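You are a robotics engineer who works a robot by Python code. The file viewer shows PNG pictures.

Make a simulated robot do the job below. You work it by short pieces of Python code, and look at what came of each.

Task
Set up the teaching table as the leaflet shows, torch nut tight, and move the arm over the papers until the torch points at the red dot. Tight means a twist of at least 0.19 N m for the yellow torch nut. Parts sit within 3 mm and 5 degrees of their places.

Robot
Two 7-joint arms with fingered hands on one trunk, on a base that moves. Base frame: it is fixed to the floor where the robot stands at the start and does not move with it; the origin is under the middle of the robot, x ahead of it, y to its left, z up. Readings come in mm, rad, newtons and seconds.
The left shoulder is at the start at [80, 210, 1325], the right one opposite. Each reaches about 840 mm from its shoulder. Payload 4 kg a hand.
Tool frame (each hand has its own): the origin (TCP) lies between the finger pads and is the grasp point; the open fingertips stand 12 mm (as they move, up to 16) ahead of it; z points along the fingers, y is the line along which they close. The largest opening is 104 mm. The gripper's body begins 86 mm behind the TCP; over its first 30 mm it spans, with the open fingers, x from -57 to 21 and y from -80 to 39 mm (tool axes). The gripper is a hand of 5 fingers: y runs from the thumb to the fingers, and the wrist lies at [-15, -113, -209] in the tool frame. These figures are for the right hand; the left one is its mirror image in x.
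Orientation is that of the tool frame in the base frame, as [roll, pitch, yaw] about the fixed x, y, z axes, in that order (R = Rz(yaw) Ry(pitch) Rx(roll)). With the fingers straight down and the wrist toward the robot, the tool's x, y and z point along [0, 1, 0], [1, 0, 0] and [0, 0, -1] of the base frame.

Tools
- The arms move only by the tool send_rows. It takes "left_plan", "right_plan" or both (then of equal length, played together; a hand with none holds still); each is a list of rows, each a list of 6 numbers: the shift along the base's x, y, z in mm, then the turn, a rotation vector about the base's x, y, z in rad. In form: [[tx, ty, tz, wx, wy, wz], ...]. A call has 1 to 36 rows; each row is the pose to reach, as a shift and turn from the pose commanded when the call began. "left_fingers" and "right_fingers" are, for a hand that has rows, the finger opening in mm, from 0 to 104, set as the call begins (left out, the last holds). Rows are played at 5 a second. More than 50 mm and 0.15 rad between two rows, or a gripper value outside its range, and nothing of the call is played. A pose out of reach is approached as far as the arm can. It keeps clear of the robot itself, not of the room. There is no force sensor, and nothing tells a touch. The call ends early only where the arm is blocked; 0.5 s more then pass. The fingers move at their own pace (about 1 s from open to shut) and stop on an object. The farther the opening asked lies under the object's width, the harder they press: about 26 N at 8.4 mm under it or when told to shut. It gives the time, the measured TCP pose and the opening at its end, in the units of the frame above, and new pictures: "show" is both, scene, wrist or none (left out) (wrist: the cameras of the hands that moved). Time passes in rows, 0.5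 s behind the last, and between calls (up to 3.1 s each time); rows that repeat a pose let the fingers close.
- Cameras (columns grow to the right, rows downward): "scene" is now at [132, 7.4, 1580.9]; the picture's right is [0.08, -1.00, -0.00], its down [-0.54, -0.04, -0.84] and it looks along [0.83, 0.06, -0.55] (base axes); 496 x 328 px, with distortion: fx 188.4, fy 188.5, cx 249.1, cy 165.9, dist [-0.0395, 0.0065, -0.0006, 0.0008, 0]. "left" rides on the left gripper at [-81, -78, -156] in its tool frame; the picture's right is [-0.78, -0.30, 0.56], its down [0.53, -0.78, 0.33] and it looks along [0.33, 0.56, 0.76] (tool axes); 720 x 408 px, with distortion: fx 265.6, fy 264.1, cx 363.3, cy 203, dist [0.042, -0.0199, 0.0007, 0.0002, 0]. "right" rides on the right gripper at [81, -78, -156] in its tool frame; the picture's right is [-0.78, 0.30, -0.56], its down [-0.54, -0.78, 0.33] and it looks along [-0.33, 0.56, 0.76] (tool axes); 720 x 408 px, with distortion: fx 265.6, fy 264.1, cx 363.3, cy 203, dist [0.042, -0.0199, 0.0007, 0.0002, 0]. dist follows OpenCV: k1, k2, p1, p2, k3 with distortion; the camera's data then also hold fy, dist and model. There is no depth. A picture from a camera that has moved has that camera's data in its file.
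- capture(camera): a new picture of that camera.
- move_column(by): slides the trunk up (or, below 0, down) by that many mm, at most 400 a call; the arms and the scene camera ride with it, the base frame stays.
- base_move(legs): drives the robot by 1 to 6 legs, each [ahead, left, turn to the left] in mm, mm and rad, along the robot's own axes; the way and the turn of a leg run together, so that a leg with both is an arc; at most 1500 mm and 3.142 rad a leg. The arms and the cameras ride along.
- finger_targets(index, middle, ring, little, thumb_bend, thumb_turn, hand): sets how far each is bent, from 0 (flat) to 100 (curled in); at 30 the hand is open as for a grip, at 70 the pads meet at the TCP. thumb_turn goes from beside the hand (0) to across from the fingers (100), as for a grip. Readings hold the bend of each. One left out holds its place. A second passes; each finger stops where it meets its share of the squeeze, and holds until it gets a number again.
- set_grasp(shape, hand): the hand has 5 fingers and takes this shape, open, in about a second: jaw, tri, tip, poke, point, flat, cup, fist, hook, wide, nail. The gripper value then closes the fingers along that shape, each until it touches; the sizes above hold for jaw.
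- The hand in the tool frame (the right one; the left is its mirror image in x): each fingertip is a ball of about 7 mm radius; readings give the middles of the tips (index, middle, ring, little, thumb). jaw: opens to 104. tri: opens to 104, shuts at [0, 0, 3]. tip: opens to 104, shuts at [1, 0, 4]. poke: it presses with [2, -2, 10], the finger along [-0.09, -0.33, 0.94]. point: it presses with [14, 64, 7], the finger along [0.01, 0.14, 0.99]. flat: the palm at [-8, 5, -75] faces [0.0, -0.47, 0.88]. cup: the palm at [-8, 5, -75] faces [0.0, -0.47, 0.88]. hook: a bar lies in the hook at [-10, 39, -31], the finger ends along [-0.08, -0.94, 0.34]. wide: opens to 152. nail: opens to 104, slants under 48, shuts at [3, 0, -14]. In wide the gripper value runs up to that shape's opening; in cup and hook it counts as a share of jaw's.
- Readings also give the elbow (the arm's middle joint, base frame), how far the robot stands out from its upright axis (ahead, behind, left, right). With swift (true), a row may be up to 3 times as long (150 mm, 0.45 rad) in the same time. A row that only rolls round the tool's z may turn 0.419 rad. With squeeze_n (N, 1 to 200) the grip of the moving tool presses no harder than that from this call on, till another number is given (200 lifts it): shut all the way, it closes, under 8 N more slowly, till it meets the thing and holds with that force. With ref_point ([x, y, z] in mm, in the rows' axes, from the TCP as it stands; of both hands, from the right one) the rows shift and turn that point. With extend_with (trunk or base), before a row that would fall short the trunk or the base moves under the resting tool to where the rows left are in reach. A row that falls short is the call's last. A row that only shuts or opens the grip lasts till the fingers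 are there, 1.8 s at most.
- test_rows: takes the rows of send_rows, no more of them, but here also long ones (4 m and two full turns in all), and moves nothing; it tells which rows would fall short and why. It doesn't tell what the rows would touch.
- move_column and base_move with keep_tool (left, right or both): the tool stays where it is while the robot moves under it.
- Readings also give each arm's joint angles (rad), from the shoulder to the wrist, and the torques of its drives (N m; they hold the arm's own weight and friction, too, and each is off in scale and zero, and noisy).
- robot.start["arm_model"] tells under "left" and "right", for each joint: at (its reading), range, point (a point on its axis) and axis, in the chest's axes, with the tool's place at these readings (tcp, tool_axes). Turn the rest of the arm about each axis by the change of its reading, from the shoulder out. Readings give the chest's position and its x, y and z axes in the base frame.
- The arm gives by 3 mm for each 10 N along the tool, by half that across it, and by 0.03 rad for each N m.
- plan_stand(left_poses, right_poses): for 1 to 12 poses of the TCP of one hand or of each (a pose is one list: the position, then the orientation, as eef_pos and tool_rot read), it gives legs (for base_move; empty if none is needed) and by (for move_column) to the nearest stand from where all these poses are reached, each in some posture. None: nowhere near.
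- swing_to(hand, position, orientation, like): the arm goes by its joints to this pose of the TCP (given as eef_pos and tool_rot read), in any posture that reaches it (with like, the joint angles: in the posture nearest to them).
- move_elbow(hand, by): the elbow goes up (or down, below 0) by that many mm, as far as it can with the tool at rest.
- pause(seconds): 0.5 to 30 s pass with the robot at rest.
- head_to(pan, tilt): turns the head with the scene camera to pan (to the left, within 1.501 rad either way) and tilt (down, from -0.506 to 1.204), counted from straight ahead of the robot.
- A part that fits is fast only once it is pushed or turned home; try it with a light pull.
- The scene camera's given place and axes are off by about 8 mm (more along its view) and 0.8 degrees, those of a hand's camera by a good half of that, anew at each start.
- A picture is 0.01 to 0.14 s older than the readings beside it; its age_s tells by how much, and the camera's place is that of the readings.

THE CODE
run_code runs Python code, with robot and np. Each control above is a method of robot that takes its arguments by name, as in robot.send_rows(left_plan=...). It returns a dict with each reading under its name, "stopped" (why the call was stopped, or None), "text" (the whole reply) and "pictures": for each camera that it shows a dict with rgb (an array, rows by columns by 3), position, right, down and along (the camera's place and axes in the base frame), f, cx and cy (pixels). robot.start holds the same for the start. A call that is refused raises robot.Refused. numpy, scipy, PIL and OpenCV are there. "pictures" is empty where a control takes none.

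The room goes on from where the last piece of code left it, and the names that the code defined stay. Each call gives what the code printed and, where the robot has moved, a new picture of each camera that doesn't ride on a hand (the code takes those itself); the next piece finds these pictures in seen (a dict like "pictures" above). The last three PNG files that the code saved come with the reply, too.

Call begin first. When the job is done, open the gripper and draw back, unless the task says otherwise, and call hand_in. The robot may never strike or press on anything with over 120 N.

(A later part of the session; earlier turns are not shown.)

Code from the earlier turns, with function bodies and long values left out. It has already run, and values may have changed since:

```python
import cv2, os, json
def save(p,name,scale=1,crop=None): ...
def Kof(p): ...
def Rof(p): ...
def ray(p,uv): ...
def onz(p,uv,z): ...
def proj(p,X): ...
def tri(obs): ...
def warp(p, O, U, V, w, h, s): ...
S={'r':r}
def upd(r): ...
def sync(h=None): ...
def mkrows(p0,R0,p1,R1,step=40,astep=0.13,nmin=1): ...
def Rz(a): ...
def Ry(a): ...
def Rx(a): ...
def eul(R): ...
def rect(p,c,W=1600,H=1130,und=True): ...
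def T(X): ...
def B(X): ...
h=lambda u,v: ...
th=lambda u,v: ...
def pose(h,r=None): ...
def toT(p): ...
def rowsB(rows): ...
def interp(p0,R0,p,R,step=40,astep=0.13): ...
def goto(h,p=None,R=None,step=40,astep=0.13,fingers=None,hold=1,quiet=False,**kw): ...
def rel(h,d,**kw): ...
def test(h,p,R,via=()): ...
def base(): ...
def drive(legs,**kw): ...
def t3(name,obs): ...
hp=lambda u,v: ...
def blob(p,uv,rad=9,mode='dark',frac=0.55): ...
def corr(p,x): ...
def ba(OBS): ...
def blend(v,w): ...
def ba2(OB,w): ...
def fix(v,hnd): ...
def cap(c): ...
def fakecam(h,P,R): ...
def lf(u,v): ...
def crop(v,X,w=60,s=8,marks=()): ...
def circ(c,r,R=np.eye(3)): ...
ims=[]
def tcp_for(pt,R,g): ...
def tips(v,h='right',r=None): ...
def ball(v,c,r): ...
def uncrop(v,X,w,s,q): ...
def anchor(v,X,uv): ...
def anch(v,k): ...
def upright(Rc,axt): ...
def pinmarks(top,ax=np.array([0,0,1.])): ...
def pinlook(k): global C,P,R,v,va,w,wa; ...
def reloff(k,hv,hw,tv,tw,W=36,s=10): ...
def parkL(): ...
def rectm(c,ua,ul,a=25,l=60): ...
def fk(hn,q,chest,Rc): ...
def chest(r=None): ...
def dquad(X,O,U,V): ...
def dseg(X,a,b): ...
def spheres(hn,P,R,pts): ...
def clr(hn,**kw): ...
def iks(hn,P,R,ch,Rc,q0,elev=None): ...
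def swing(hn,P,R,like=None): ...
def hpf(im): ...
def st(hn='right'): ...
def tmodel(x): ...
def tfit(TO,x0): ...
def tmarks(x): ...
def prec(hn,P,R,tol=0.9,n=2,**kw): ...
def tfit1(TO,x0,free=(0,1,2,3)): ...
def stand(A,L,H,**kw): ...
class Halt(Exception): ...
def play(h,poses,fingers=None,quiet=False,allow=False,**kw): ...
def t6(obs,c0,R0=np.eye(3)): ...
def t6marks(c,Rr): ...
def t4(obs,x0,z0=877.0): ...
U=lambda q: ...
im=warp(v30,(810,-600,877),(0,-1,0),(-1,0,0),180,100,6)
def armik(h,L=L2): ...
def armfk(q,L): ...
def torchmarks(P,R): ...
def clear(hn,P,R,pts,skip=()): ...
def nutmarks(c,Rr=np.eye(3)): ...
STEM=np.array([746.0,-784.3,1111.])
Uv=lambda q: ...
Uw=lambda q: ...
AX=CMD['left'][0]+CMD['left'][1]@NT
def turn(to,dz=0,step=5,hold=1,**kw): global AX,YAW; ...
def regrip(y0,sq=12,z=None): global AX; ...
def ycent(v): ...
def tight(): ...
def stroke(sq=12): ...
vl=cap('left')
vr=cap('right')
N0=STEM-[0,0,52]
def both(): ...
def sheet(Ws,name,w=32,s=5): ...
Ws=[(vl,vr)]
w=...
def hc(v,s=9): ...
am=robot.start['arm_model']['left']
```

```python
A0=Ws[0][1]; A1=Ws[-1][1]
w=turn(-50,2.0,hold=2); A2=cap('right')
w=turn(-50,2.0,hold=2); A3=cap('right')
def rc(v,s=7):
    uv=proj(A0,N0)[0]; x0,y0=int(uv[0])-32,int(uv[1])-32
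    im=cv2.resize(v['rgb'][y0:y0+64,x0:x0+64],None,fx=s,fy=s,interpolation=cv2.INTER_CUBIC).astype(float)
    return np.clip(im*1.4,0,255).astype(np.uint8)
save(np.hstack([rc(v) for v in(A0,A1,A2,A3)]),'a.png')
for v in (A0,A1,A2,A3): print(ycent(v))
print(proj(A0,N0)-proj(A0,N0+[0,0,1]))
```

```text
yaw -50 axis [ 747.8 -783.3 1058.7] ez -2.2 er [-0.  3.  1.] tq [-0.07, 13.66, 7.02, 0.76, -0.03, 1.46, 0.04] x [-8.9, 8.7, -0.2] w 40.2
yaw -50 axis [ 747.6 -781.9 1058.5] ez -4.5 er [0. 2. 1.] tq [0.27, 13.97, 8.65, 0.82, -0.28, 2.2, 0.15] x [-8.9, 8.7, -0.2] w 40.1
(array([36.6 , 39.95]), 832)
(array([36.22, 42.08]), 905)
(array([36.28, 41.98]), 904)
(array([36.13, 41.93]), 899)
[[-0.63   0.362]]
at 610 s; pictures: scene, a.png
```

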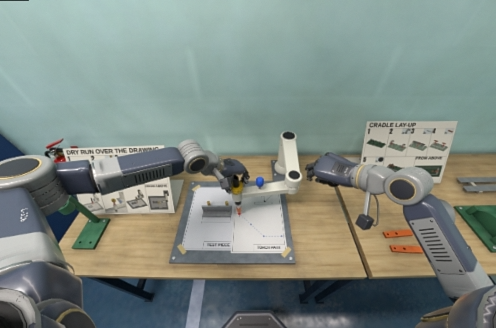

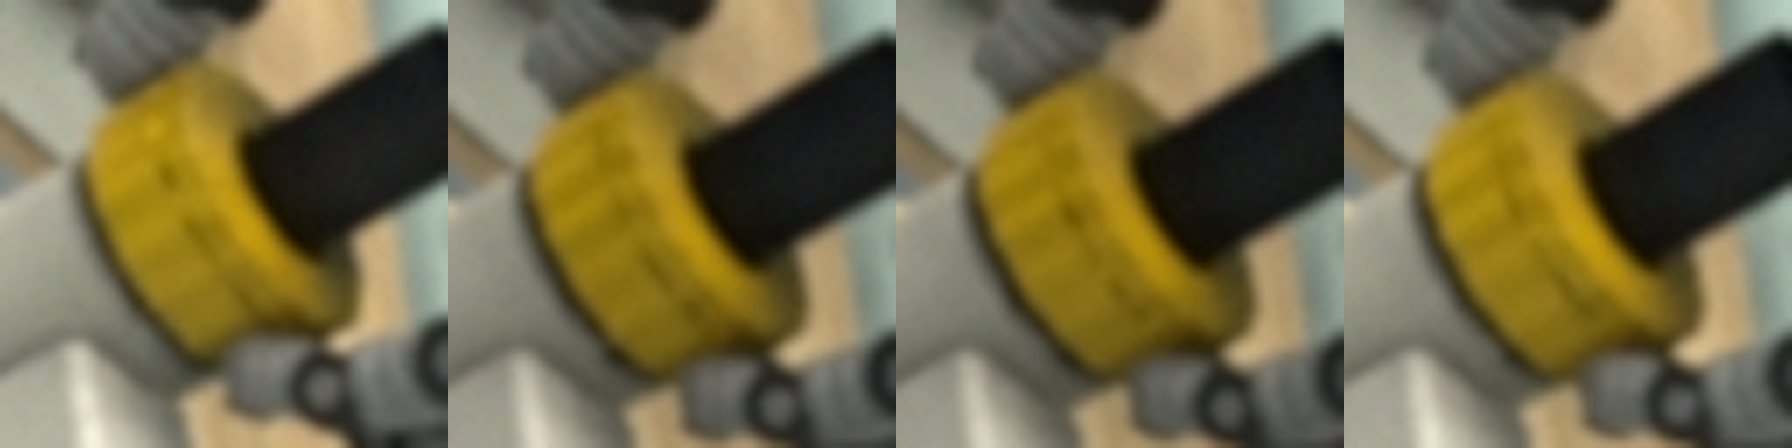

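```python
w=turn(-50,-4.0,hold=1)
def stroke2(sq=12,name='a.png'):
    W=[regrip(45,sq,1059.4)]
    for y in(32,19,6,-8,-22,-36,-50):
        W.append(turn(y,-0.1))
    save(np.vstack([np.hstack([hc(a,6) for a in W[0:4]]),np.hstack([hc(a,6) for a in W[4:8]])]),name)
    return W
W6=stroke2(); A4=cap('right'); save(np.hstack([rc(v) for v in(A0,A1,A4)]),'b.png'); print(ycent(A4))
```

```text
yaw -50 axis [ 747.1 -782.9 1057.8] ez -1.1 er [-2. -1.  2.] tq [-0.27, 11.07, 4.42, 1.58, 0.1, 0.79, 0.12] x [-8.9, 8.7, -0.2] w 40.1
yaw 45 axis [ 746.9 -782.8 1058.3] ez -1.1 er [-3. -1.  3.] tq [0.08, 13.72, 4.05, 1.11, -0.75, -0.23, 0.04] x [-9.1, 9.1, -0.5] w 59.7
yaw 45 axis [ 746.7 -782.7 1058.4] ez -1.0 er [-2. -0.  3.] tq [0.11, 13.56, 3.93, 1.32, -0.85, -0.09, 0.04] x [-8.6, 9.3, 0.1] w 38.1
yaw 32 axis [ 747.  -782.4 1058. ] ez -1.3 er [2. 4. 6.] tq [-0.32, 13.32, 4.96, 1.8, -0.98, 0.21, 0.16] x [-8.6, 9.3, -1.6] w 38.3
yaw 19 axis [ 746.4 -781.8 1058.2] ez -1.0 er [-0.  3.  4.] tq [0.29, 13.34, 4.62, 1.35, -0.93, 0.16, 0.03] x [-8.6, 9.3, -1.6] w 38.0
yaw 6 axis [ 746.6 -782.4 1057.6] ez -1.5 er [ 2.  5. -1.] tq [-0.11, 12.1, 4.79, 1.36, -0.88, -0.06, 0.05] x [-9.5, 9.3, -1.6] w 38.2
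yaw -8 axis [ 745.8 -782.1 1058.3] ez -0.7 er [-1.  3. -1.] tq [0.9, 11.93, 4.67, 1.69, -0.85, 0.19, 0.03] x [-9.5, 9.3, 0.0] w 38.4
yaw -22 axis [ 745.8 -781.4 1058.4] ez -0.5 er [-4. -0.  2.] tq [0.93, 11.36, 4.87, 1.49, -0.47, 0.27, -0.04] x [-9.5, 9.3, 0.0] w 38.4
yaw -36 axis [ 746.5 -782.1 1057.5] ez -1.3 er [1. 1. 5.] tq [0.17, 12.21, 5.51, 0.69, -0.3, 1.06, 0.05] x [-9.0, 9.3, 0.0] w 38.7
yaw -50 axis [ 745.5 -782.8 1058.2] ez -0.5 er [1. 3. 4.] tq [0.82, 11.87, 5.15, 0.89, -0.18, 0.6, 0.07] x [-8.7, 9.3, -0.6] w 38.6
(array([34.25, 40.78]), 941)
at 626 s; pictures: scene, a.png, b.png
```

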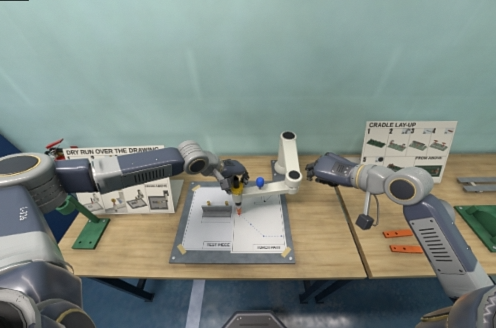

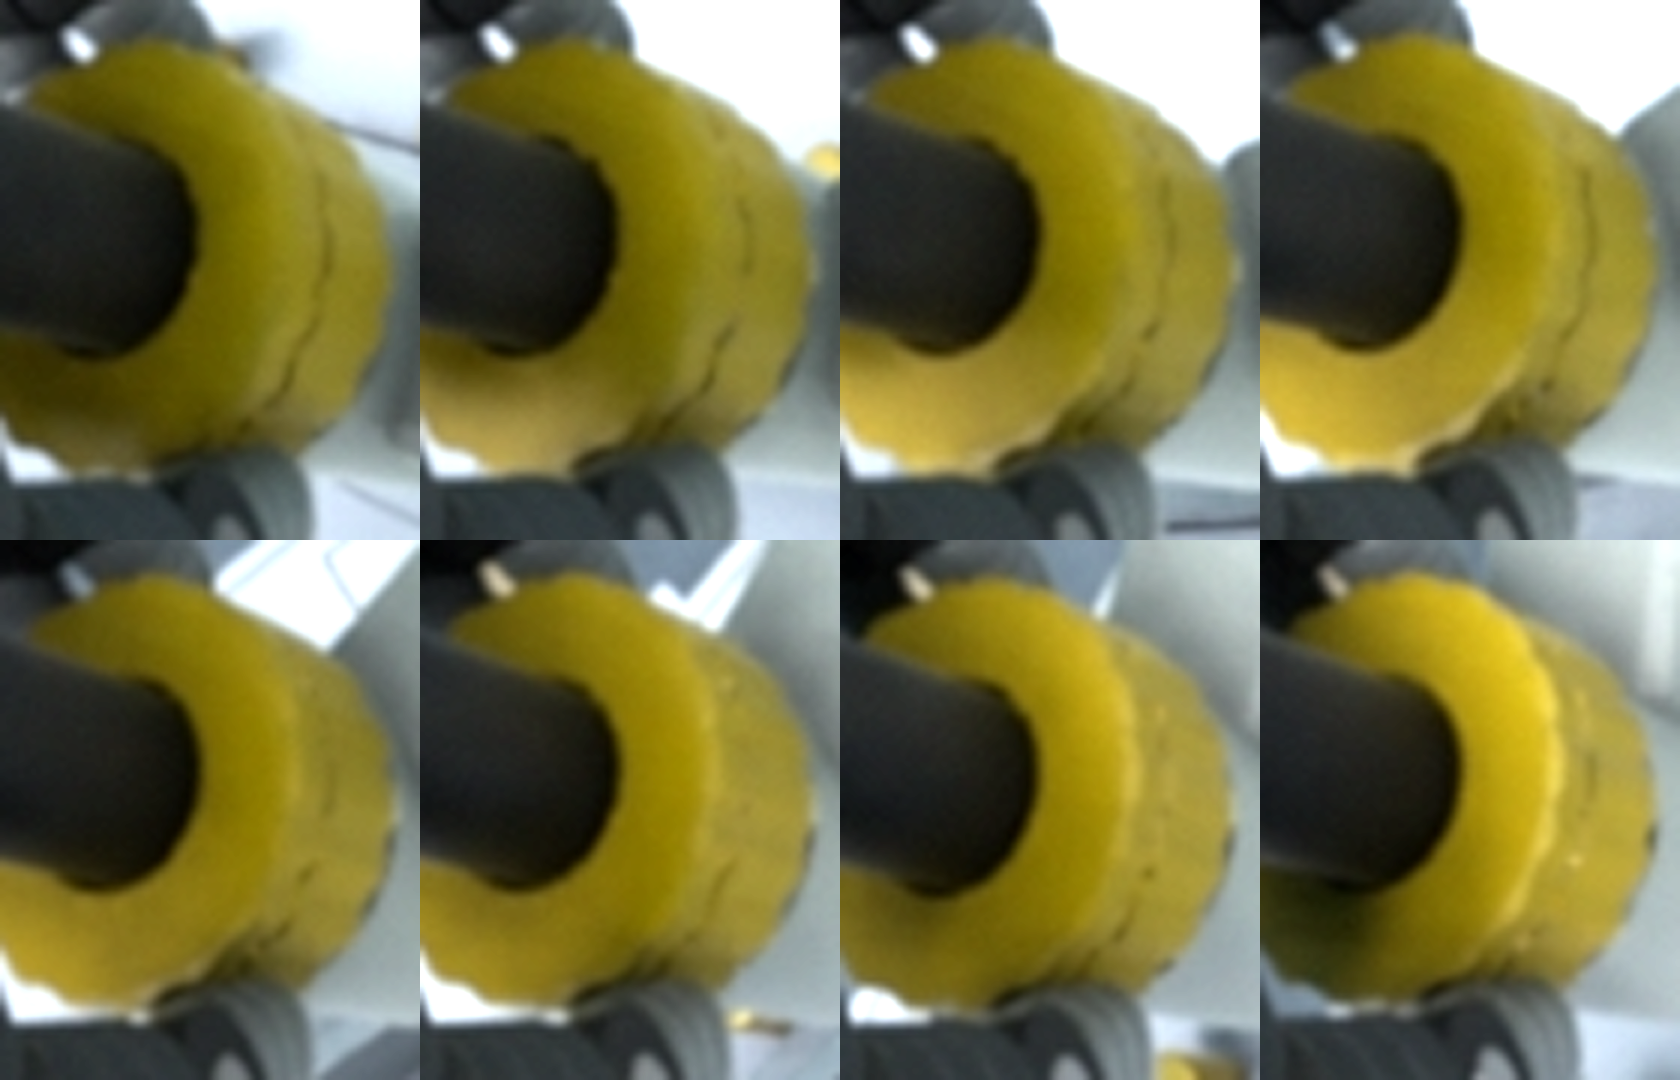

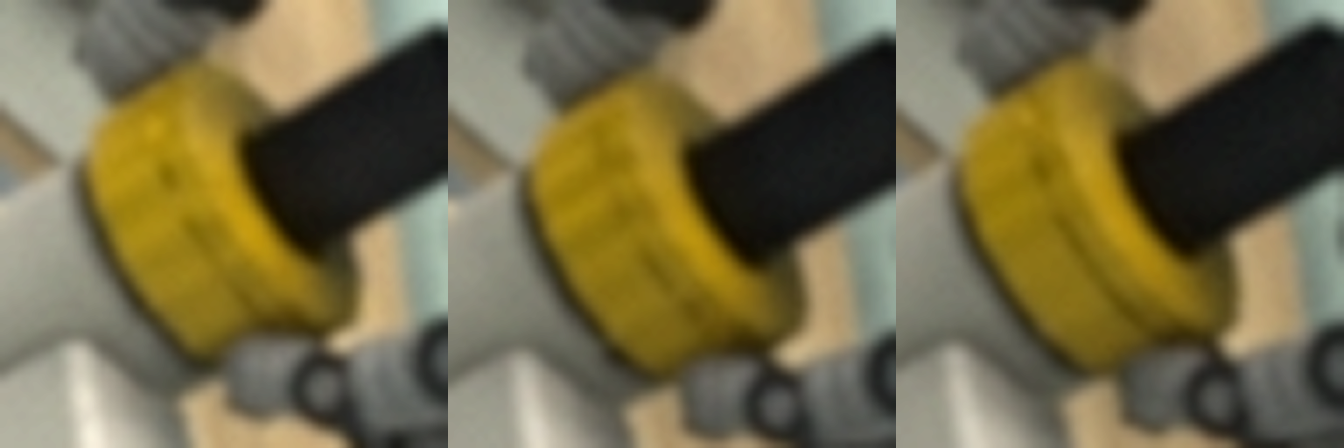

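```python
def hc(v,s=9):
    im=v['rgb'][215:305,325:410]
    im=cv2.resize(im,None,fx=s,fy=s,interpolation=cv2.INTER_CUBIC).astype(float)
    return np.clip(im*1.5,0,255).astype(np.uint8)
def stroke2(sq=12,name='a.png',z=1058.8):
    W=[regrip(45,sq,z)]
    for y in(32,19,6,-8,-22,-36,-50):
        W.append(turn(y,-0.1))
        if abs(S['r']['left_joint torques'][6])>0.45: print('HIGH'); break
    Wp=W+[W[-1]]*(8-len(W))
    save(np.vstack([np.hstack([hc(a,5) for a in Wp[0:4]]),np.hstack([hc(a,5) for a in Wp[4:8]])]),name)
    return W
W7=stroke2(); A5=cap('right'); save(np.hstack([rc(v) for v in(A1,A4,A5)]),'b.png'); print(ycent(A5))
```

```text
yaw 45 axis [ 746.2 -783.4 1057.8] ez -1.0 er [-1.  0. -1.] tq [0.04, 12.81, 3.73, 0.76, -0.8, -0.21, 0.04] x [-8.0, 9.0, -0.1] w 61.1
yaw 45 axis [ 746.  -783.  1057.5] ez -1.3 er [-1.  0. -1.] tq [-0.28, 13.62, 4.09, 1.15, -0.89, 0.0, 0.04] x [-8.6, 8.0, 0.0] w 37.3
yaw 32 axis [ 745.3 -783.4 1057.9] ez -0.8 er [1. 1. 4.] tq [-0.4, 12.21, 3.91, 1.81, -0.2, -0.2, -0.06] x [-8.6, 8.0, -1.3] w 37.3
yaw 19 axis [ 745.6 -783.4 1058.7] ez 0.1 er [-2.  2.  4.] tq [-0.03, 11.79, 3.01, 0.84, -0.41, -0.41, -0.09] x [-8.6, 8.5, -1.3] w 36.6
yaw 6 axis [ 746.9 -783.5 1056.5] ez -2.0 er [-1.  5. -3.] tq [0.49, 11.63, 3.62, 1.03, -0.65, -0.1, 0.0] x [-9.4, 8.5, -1.3] w 36.3
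yaw -8 axis [ 747.1 -784.1 1056.9] ez -1.5 er [-4.  1.  1.] tq [1.19, 11.86, 3.04, 1.39, -0.28, -0.35, -0.13] x [-9.4, 8.5, -0.1] w 35.8
yaw -22 axis [ 747.  -783.4 1057.1] ez -1.2 er [ 0. -1.  4.] tq [1.2, 11.69, 3.35, 1.2, -0.31, -0.07, -0.11] x [-9.5, 8.5, -0.7] w 36.7
yaw -36 axis [ 746.9 -782.9 1056.9] ez -1.3 er [1. 2. 0.] tq [1.27, 12.67, 4.29, 0.35, -0.38, 0.28, -0.12] x [-9.5, 8.5, -0.7] w 37.1
yaw -50 axis [ 747.2 -783.4 1057.5] ez -0.6 er [-3.  3.  3.] tq [0.88, 11.84, 4.95, 0.33, -0.13, 0.65, -0.04] x [-9.5, 8.5, -0.7] w 37.1
(array([33.42, 38.55]), 917)
at 641 s; pictures: scene, a.png, b.png
```

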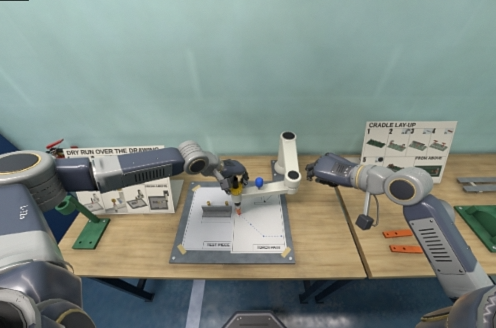

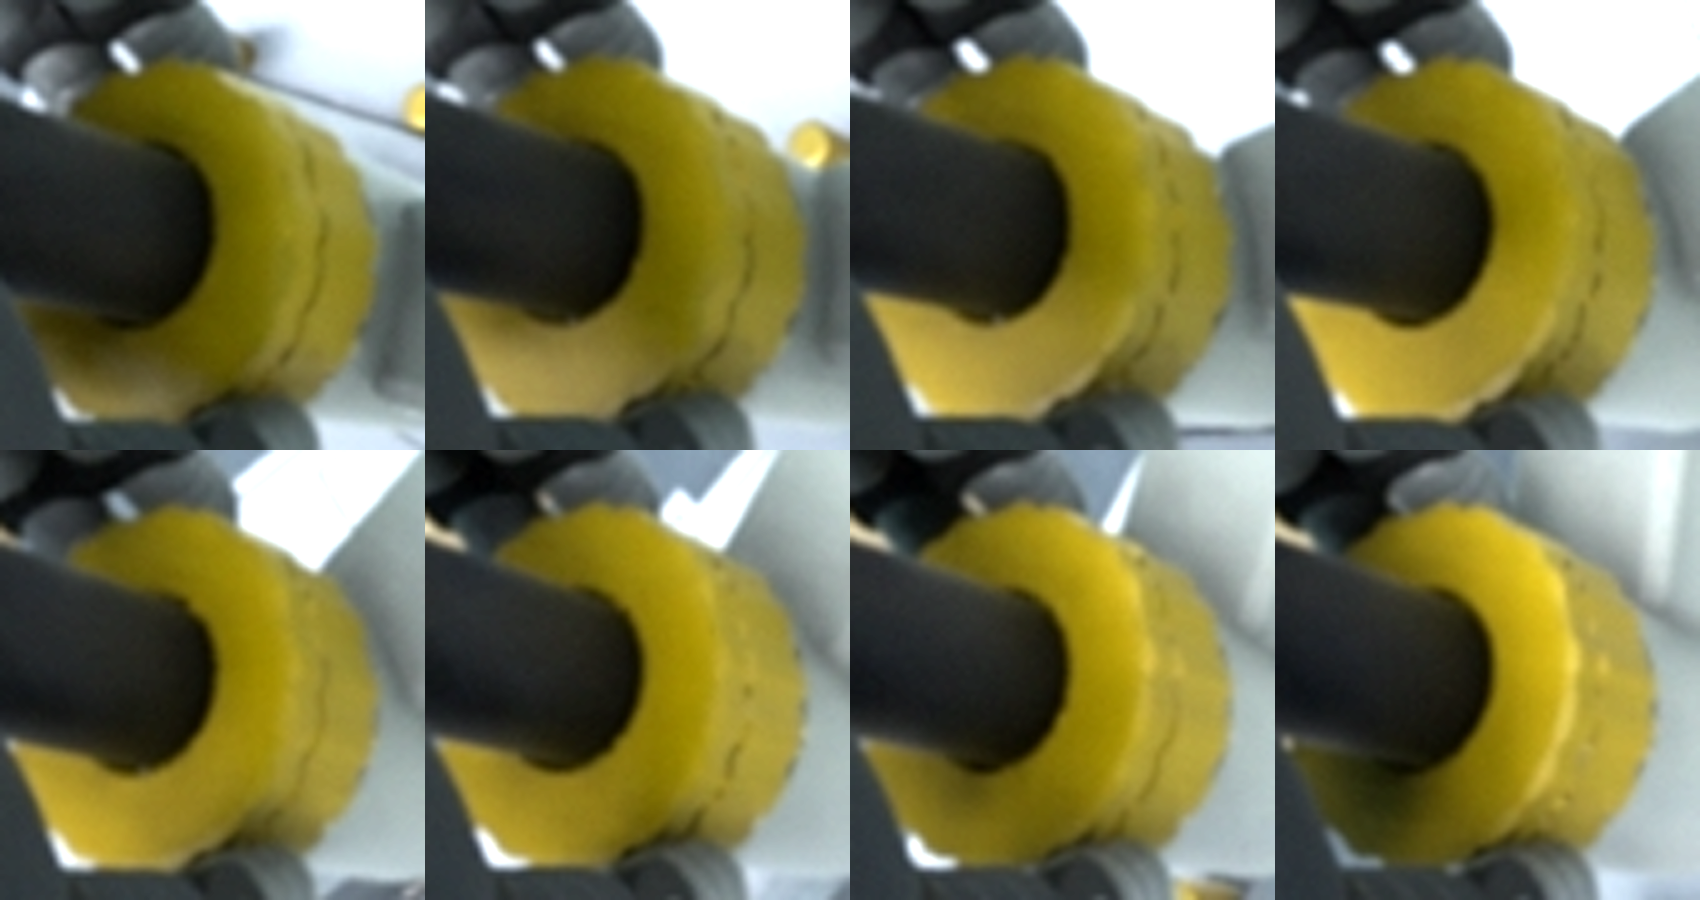

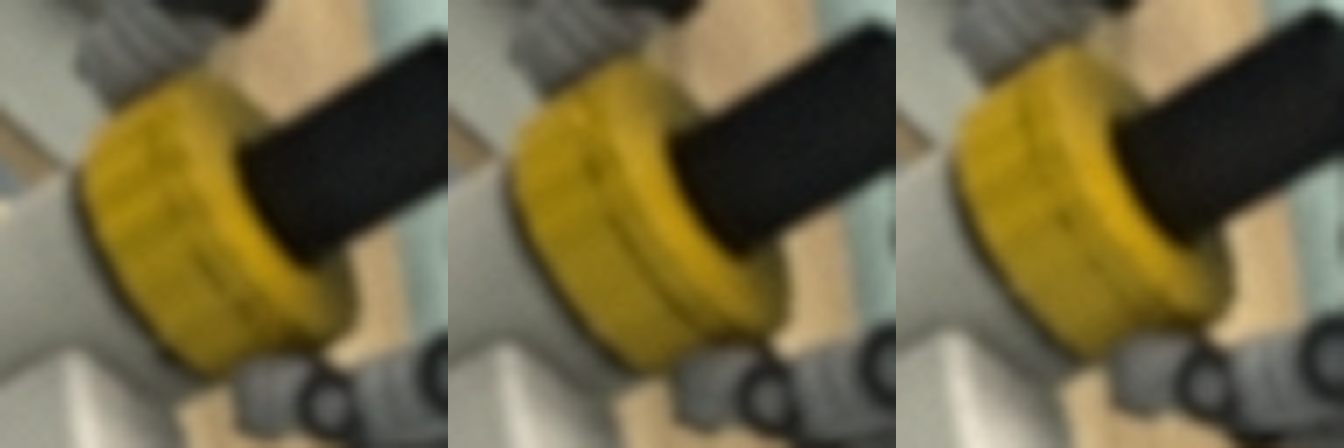

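```python
W8=stroke2(z=1058.6); A6=cap('right'); save(np.hstack([rc(v) for v in(A4,A5,A6)]),'b.png'); print(ycent(A6))
```

```text
yaw 45 axis [ 746.4 -783.2 1057.6] ez -1.1 er [-4. -0.  4.] tq [0.03, 13.4, 3.74, 1.09, -0.76, -0.2, -0.01] x [-8.1, 9.1, 0.4] w 61.2
yaw 45 axis [ 746.5 -783.2 1057.1] ez -1.5 er [-4. -0.  0.] tq [-0.28, 13.62, 4.3, 1.26, -0.76, -0.22, 0.05] x [-8.3, 9.0, 0.2] w 38.5
yaw 32 axis [ 745.6 -783.4 1057. ] ez -1.5 er [ 1.  3. -1.] tq [0.5, 13.58, 4.26, 1.3, -0.94, -0.2, 0.0] x [-8.3, 8.8, 0.2] w 38.4
yaw 19 axis [ 746.9 -782.5 1056.1] ez -2.3 er [ 0.  5. -2.] tq [0.72, 12.26, 3.91, 0.47, -0.81, -0.55, -0.01] x [-8.3, 8.8, -0.9] w 37.9
yaw 6 axis [ 746.2 -783.1 1056.6] ez -1.7 er [-4.  4.  2.] tq [0.91, 13.02, 4.55, 1.02, -0.91, -0.13, 0.03] x [-8.3, 8.8, 0.7] w 37.1
yaw -8 axis [ 746.3 -783.  1056.1] ez -2.1 er [ 2. -1. -0.] tq [0.55, 12.02, 4.84, 1.04, -0.89, 0.12, 0.03] x [-8.3, 9.0, -0.4] w 37.9
yaw -22 axis [ 745.4 -783.8 1056.5] ez -1.6 er [3. 1. 6.] tq [0.12, 12.62, 5.83, 1.39, -0.46, 0.94, 0.07] x [-8.3, 9.0, 0.4] w 38.4
yaw -36 axis [ 744.9 -782.5 1056.7] ez -1.3 er [-5.  5.  3.] tq [-0.49, 12.61, 5.53, 0.32, -0.41, 1.11, 0.0] x [-8.3, 8.7, 0.4] w 37.3
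yaw -50 axis [ 745.5 -783.4 1057.3] ez -0.6 er [1. 3. 2.] tq [0.08, 12.23, 5.92, 0.29, -0.28, 1.41, 0.09] x [-8.3, 8.7, 0.4] w 38.0
(array([34.14, 39.  ]), 847)
at 657 s; pictures: scene, a.png, b.png
```

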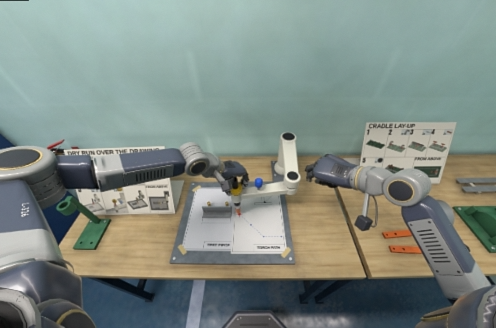

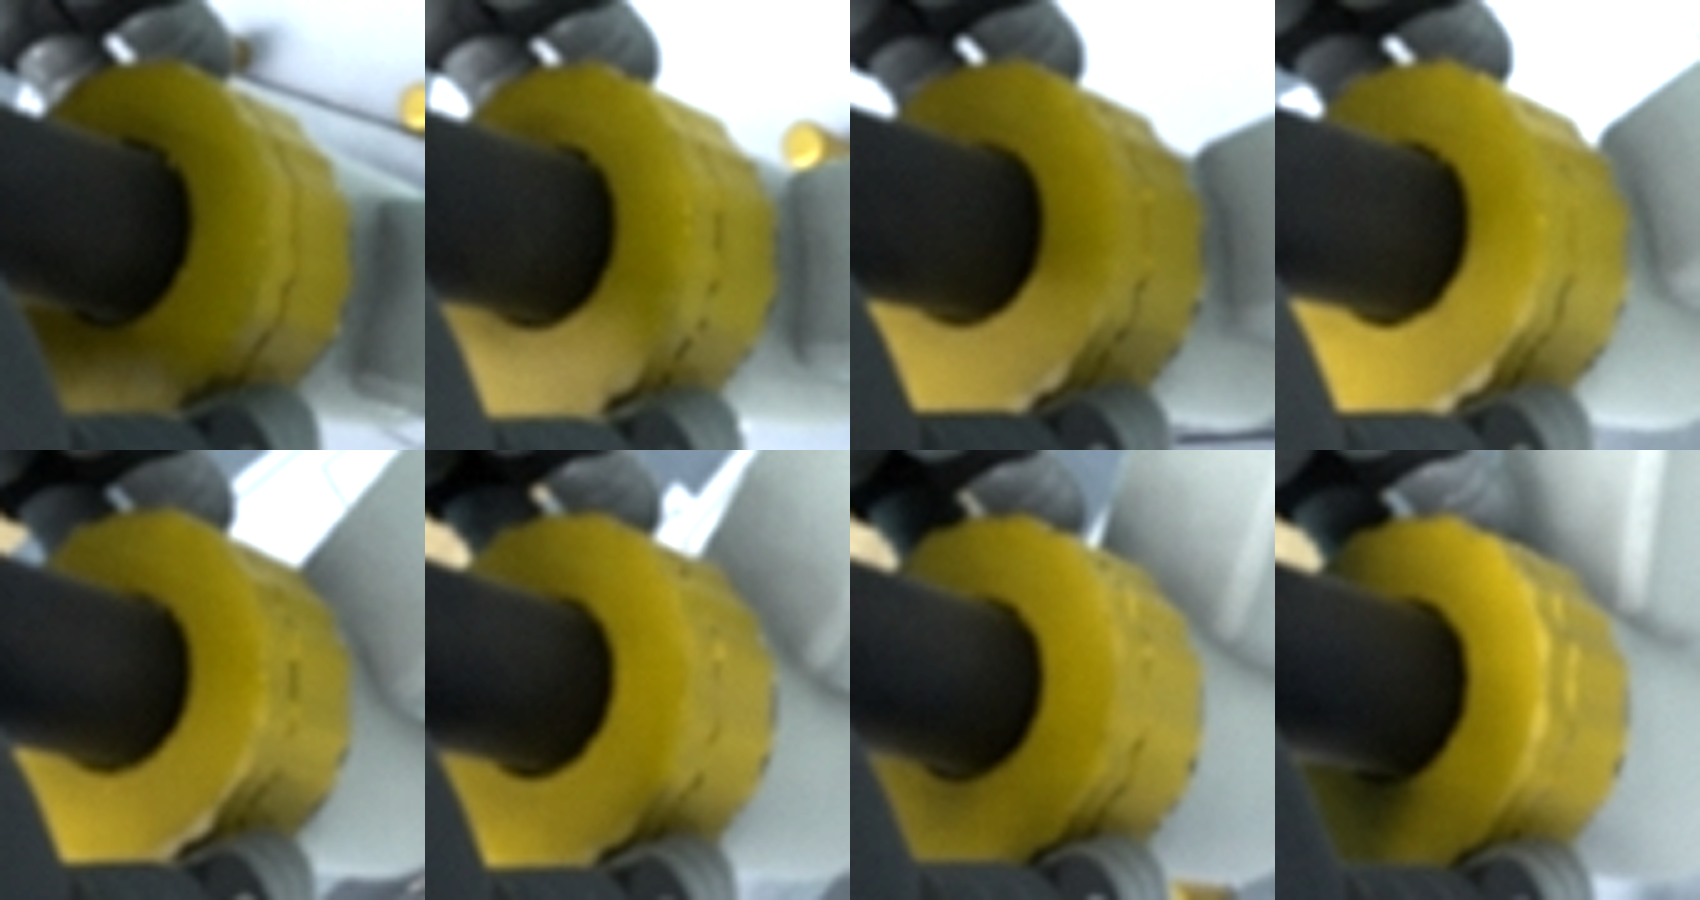

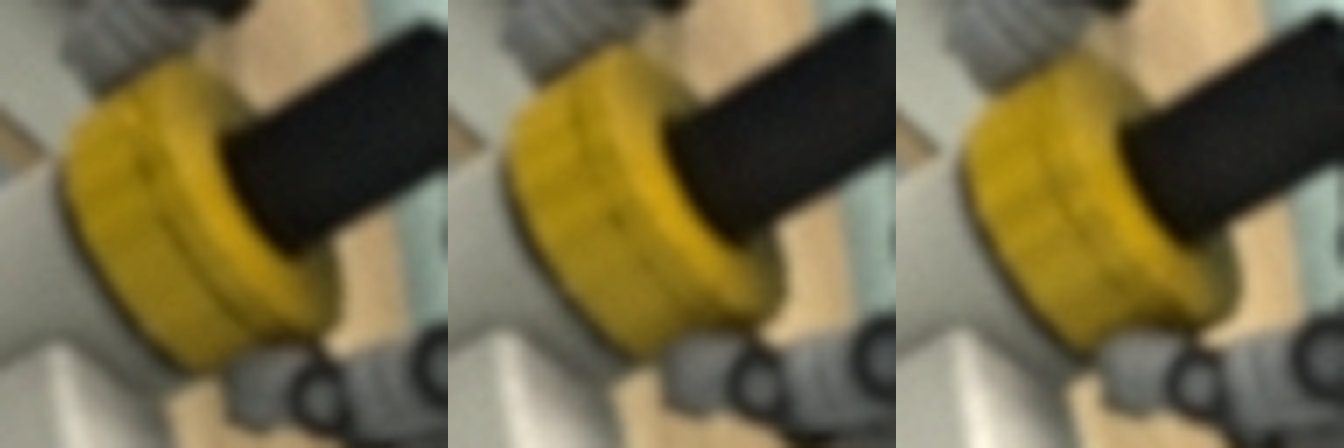

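```python
import matplotlib; matplotlib.use('Agg'); import matplotlib.pyplot as plt
def strip(v):
    # resample: columns lateral, rows z on the near surface r=17
    C=v['position']; ax=np.array([746.3,-783.3]); d=(C[:2]-ax); d/=np.linalg.norm(d); t=np.array([-d[1],d[0]])
    zs=np.arange(1120,1000,-.125); ts=np.arange(-28,28,.125)
    Z,T=np.meshgrid(zs,ts,indexing='ij'); X=np.c_[ax[0]+T.ravel()*t[0],ax[1]+T.ravel()*t[1],Z.ravel()]
    uv=proj(A0,X).astype(np.float32).reshape(Z.shape+(2,))
    return cv2.remap(v['rgb'],uv[...,0],uv[...,1],cv2.INTER_CUBIC)
ims=[strip(v) for v in (A0,A1,A4,A5,A6)]
im=np.hstack(ims); im=np.clip(im*1.4,0,255).astype(np.uint8)
save(im,'a.png',0.85)
```

```text
Traceback (most recent call last):
  File "code125", line 1, in <module>
    import matplotlib; matplotlib.use('Agg'); import matplotlib.pyplot as plt
    ^^^^^^^^^^^^^^^^^
ModuleNotFoundError: No module named 'matplotlib'
at 657 s; pictures: none, as the robot has not moved
```

```python
def strip(v):
    C=v['position']; ax=np.array([746.3,-783.3]); d=(C[:2]-ax); d/=np.linalg.norm(d); t=np.array([-d[1],d[0]])
    zs=np.arange(1130,1000,-.125); ts=np.arange(-28,28,.125)
    Z,T=np.meshgrid(zs,ts,indexing='ij'); X=np.c_[ax[0]+T.ravel()*t[0],ax[1]+T.ravel()*t[1],Z.ravel()]
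    uv=proj(A0,X).astype(np.float32).reshape(Z.shape+(2,))
    return cv2.remap(v['rgb'],uv[...,0],uv[...,1],cv2.INTER_CUBIC)
ims=[strip(v) for v in (A0,A1,A4,A5,A6)]
im=np.hstack(ims); im=np.clip(im*1.4,0,255).astype(np.uint8)
save(im,'a.png',0.85)
```

```text
at 657 s; pictures: a.png
```

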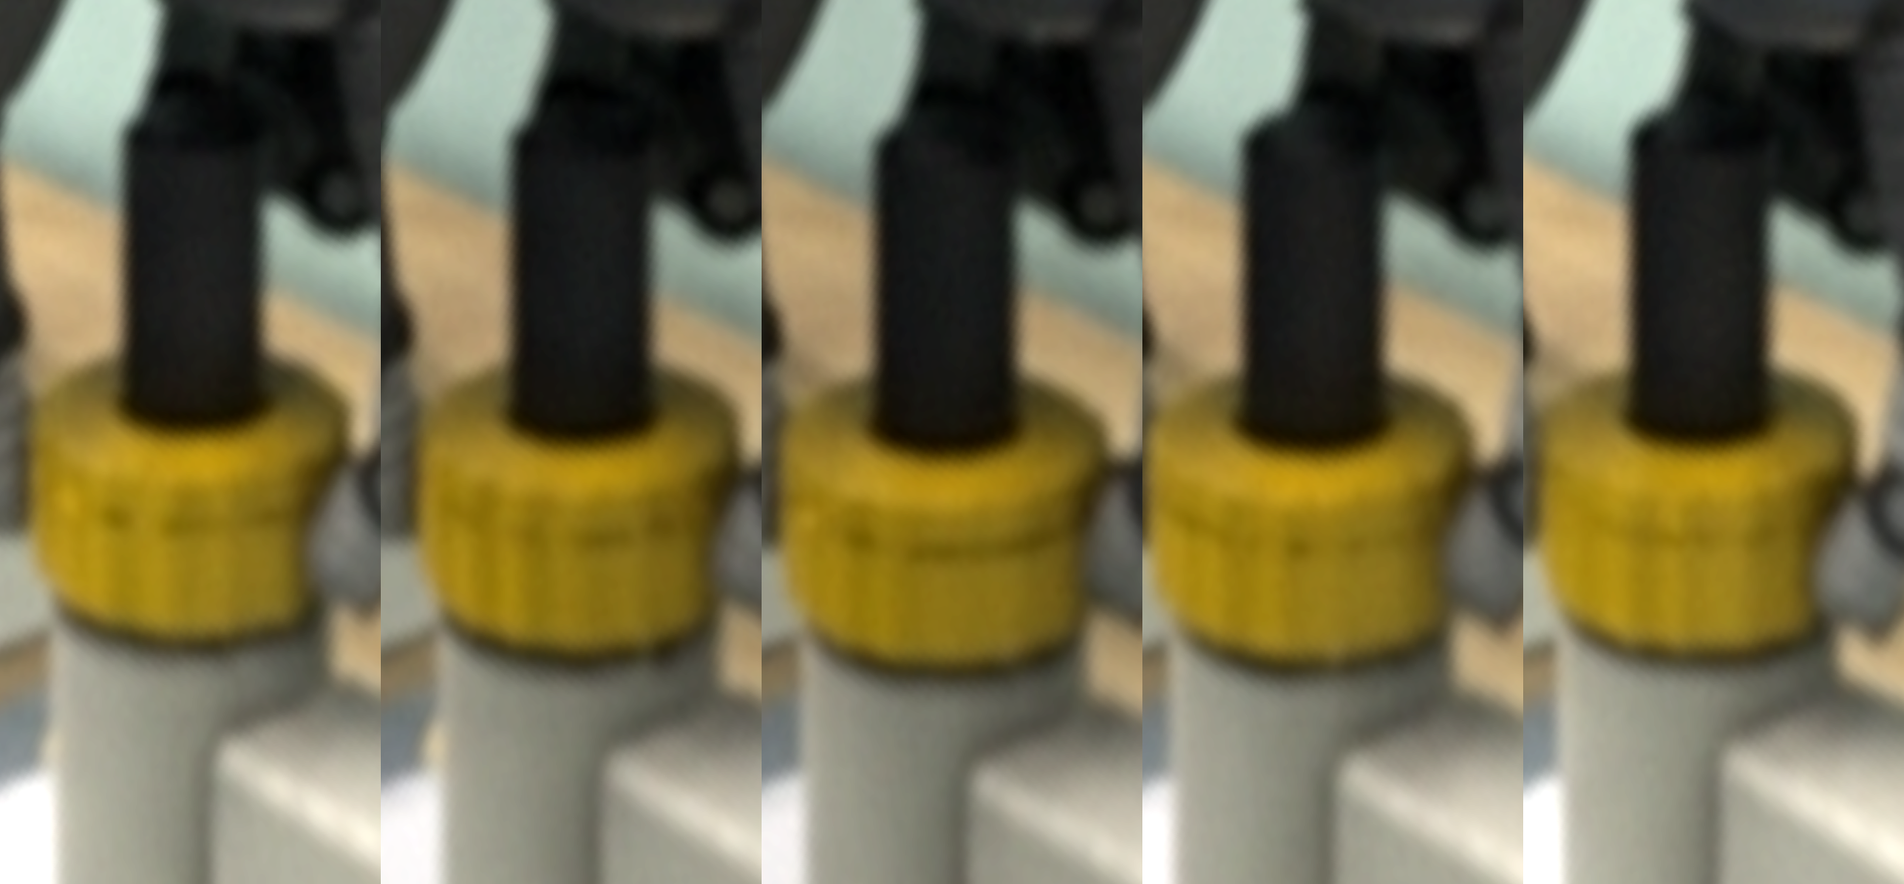

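```python
W9=stroke2(z=1058.2); A7=cap('right'); save(np.clip(np.hstack([strip(v) for v in(A5,A6,A7)])*1.4,0,255).astype(np.uint8),'b.png',0.7); print(ycent(A7))
```

```text
yaw 45 axis [ 745.6 -783.2 1056.6] ez -1.6 er [2. 3. 1.] tq [0.2, 13.73, 4.05, 0.79, -0.74, -0.28, 0.01] x [-7.6, 9.3, 0.1] w 60.6
yaw 45 axis [ 746.2 -783.1 1055.8] ez -2.4 er [3. 3. 1.] tq [-0.27, 13.38, 4.07, 1.27, -0.71, -0.19, 0.04] x [-8.8, 9.1, -1.0] w 39.9
yaw 32 axis [ 746.8 -782.8 1055.8] ez -2.3 er [0. 2. 6.] tq [0.28, 13.36, 4.38, 0.71, -1.04, -0.33, 0.07] x [-9.6, 9.1, -1.0] w 38.5
yaw 19 axis [ 745.9 -782.3 1056.6] ez -1.4 er [-1.  5. -0.] tq [0.69, 13.89, 4.49, 0.72, -1.26, -0.11, -0.02] x [-9.6, 9.1, -1.0] w 38.5
yaw 6 axis [ 746.5 -782.5 1055.9] ez -2.0 er [0. 5. 1.] tq [0.52, 13.37, 4.92, 0.82, -1.07, 0.13, 0.11] x [-9.6, 7.7, -1.0] w 38.6
yaw -8 axis [ 746.2 -783.3 1056.7] ez -1.1 er [-1. -1.  3.] tq [-0.98, 11.75, 5.63, 1.72, -0.89, 0.77, 0.14] x [-7.3, 9.2, -0.1] w 39.3
yaw -22 axis [ 745.6 -783.4 1056.8] ez -0.9 er [-1.  6.  0.] tq [-0.45, 13.19, 6.5, 0.93, -0.95, 1.07, 0.15] x [-9.0, 9.2, -0.9] w 39.4
yaw -36 axis [ 747.  -782.4 1056.4] ez -1.2 er [2. 3. 3.] tq [-0.4, 12.05, 6.21, 0.43, -0.38, 1.21, 0.11] x [-9.0, 9.2, -0.9] w 38.9
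yaw -50 axis [ 747.3 -782.7 1056.5] ez -1.0 er [-2.  1.  1.] tq [-0.52, 12.85, 6.33, 1.03, 0.0, 1.57, 0.14] x [-8.8, 9.2, 0.2] w 38.2
(array([36.7 , 41.94]), 813)
at 674 s; pictures: scene, a.png, b.png
```

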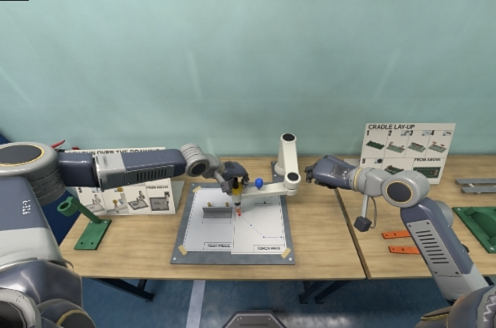

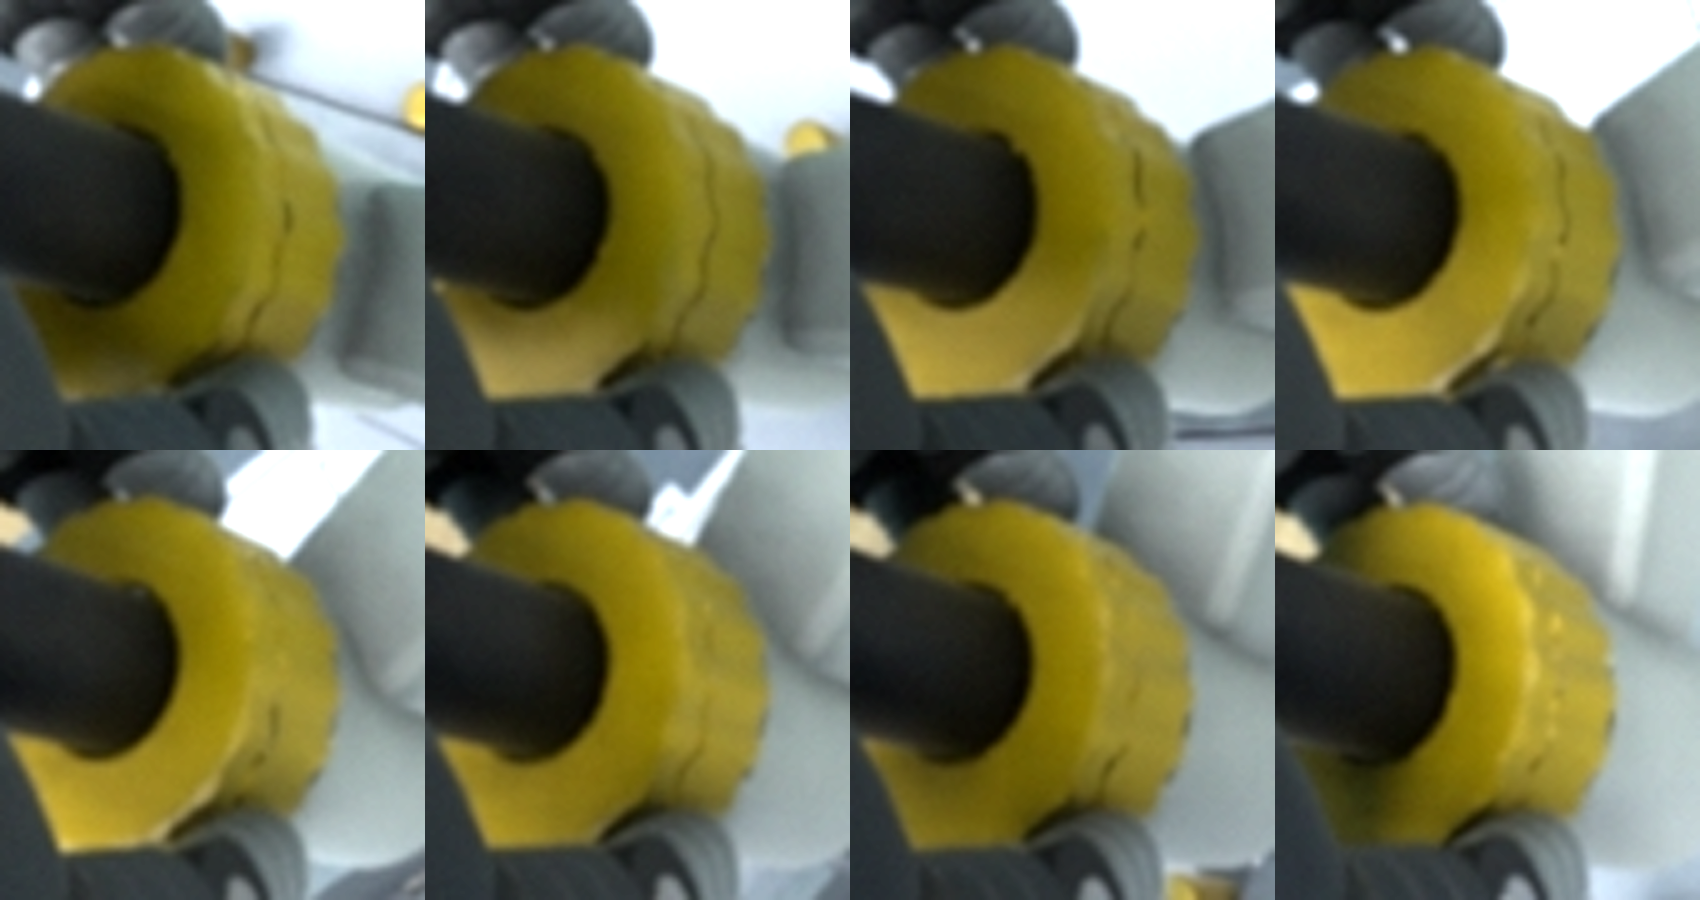

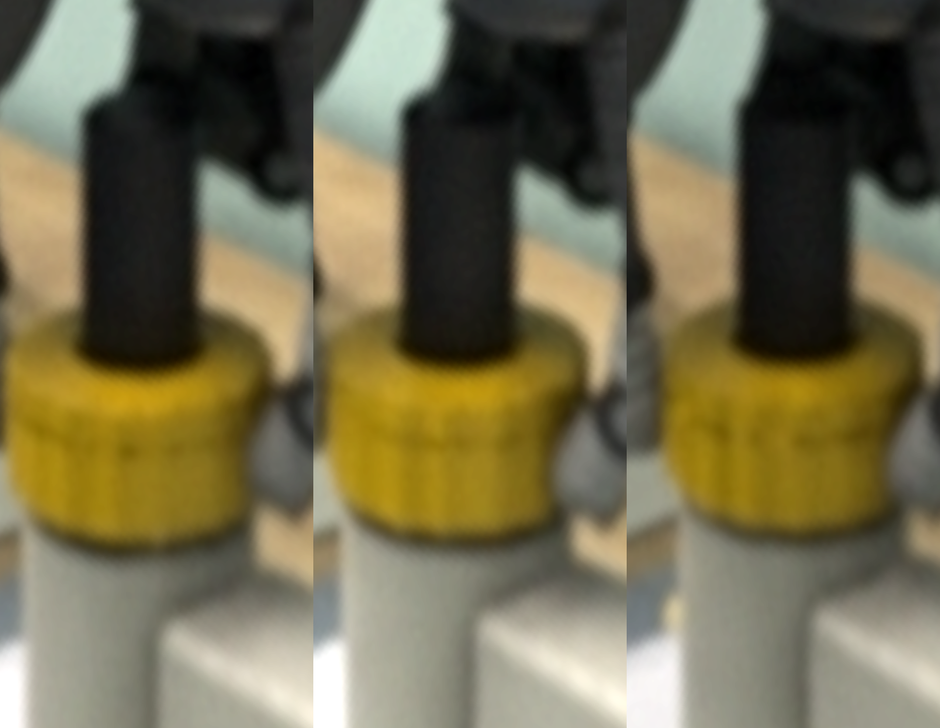

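```python
W10=stroke2(z=1057.6); A8=cap('right'); save(np.clip(np.hstack([strip(v) for v in(A6,A7,A8)])*1.4,0,255).astype(np.uint8),'b.png',0.7); print(ycent(A8))
```

```text
yaw 45 axis [ 745.7 -782.6 1056.5] ez -1.1 er [-1.  1.  1.] tq [0.17, 12.89, 3.61, 1.08, -0.81, -0.26, 0.04] x [-8.0, 8.9, 0.5] w 60.5
yaw 45 axis [ 747.  -781.8 1055.5] ez -2.1 er [-2.  1.  0.] tq [0.07, 13.07, 3.75, 0.58, -0.8, -0.24, 0.06] x [-8.0, 8.9, 0.5] w 60.5
yaw 45 axis [ 747.  -781.9 1055.3] ez -2.3 er [-2.  2.  0.] tq [0.45, 13.4, 3.78, 0.79, -0.76, -0.41, 0.06] x [-8.9, 8.9, -0.4] w 40.5
yaw 32 axis [ 747.6 -782.  1055.1] ez -2.4 er [-4.  2.  1.] tq [-0.36, 12.77, 4.11, 0.67, -0.6, -0.05, 0.01] x [-8.9, 8.9, -1.1] w 40.2
yaw 19 axis [ 746.8 -782.4 1055.7] ez -1.7 er [3. 0. 0.] tq [-0.32, 12.48, 4.76, 0.86, -0.61, 0.5, 0.05] x [-8.5, 8.9, 0.0] w 40.9
yaw 6 axis [ 745.9 -782.1 1056. ] ez -1.3 er [ 0.  6. -4.] tq [-0.43, 13.03, 5.04, 1.32, -1.09, 0.61, 0.06] x [-8.5, 8.9, 0.0] w 41.1
yaw -8 axis [ 747.8 -781.8 1055.1] ez -2.1 er [-0.  2.  2.] tq [-0.51, 12.39, 5.28, 1.56, -0.69, 0.67, 0.16] x [-8.2, 8.9, 0.0] w 41.4
yaw -22 axis [ 746.9 -782.3 1055.9] ez -1.2 er [-5.  6. -1.] tq [-0.59, 11.76, 5.91, 0.99, -0.77, 0.95, 0.17] x [-8.2, 8.9, 0.0] w 41.4
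yaw -36 axis [ 748.  -781.4 1056.1] ez -0.9 er [1. 2. 4.] tq [-0.15, 12.18, 6.04, 0.48, -0.53, 1.14, 0.11] x [-8.2, 8.9, 0.0] w 41.4
yaw -50 axis [ 746.5 -783.5 1055.4] ez -1.5 er [2. 5. 5.] tq [-0.88, 12.46, 5.46, 1.22, 0.04, 1.07, 0.14] x [-8.2, 7.9, 0.0] w 40.0
(array([35.23, 43.56]), 888)
at 691 s; pictures: scene, a.png, b.png
```

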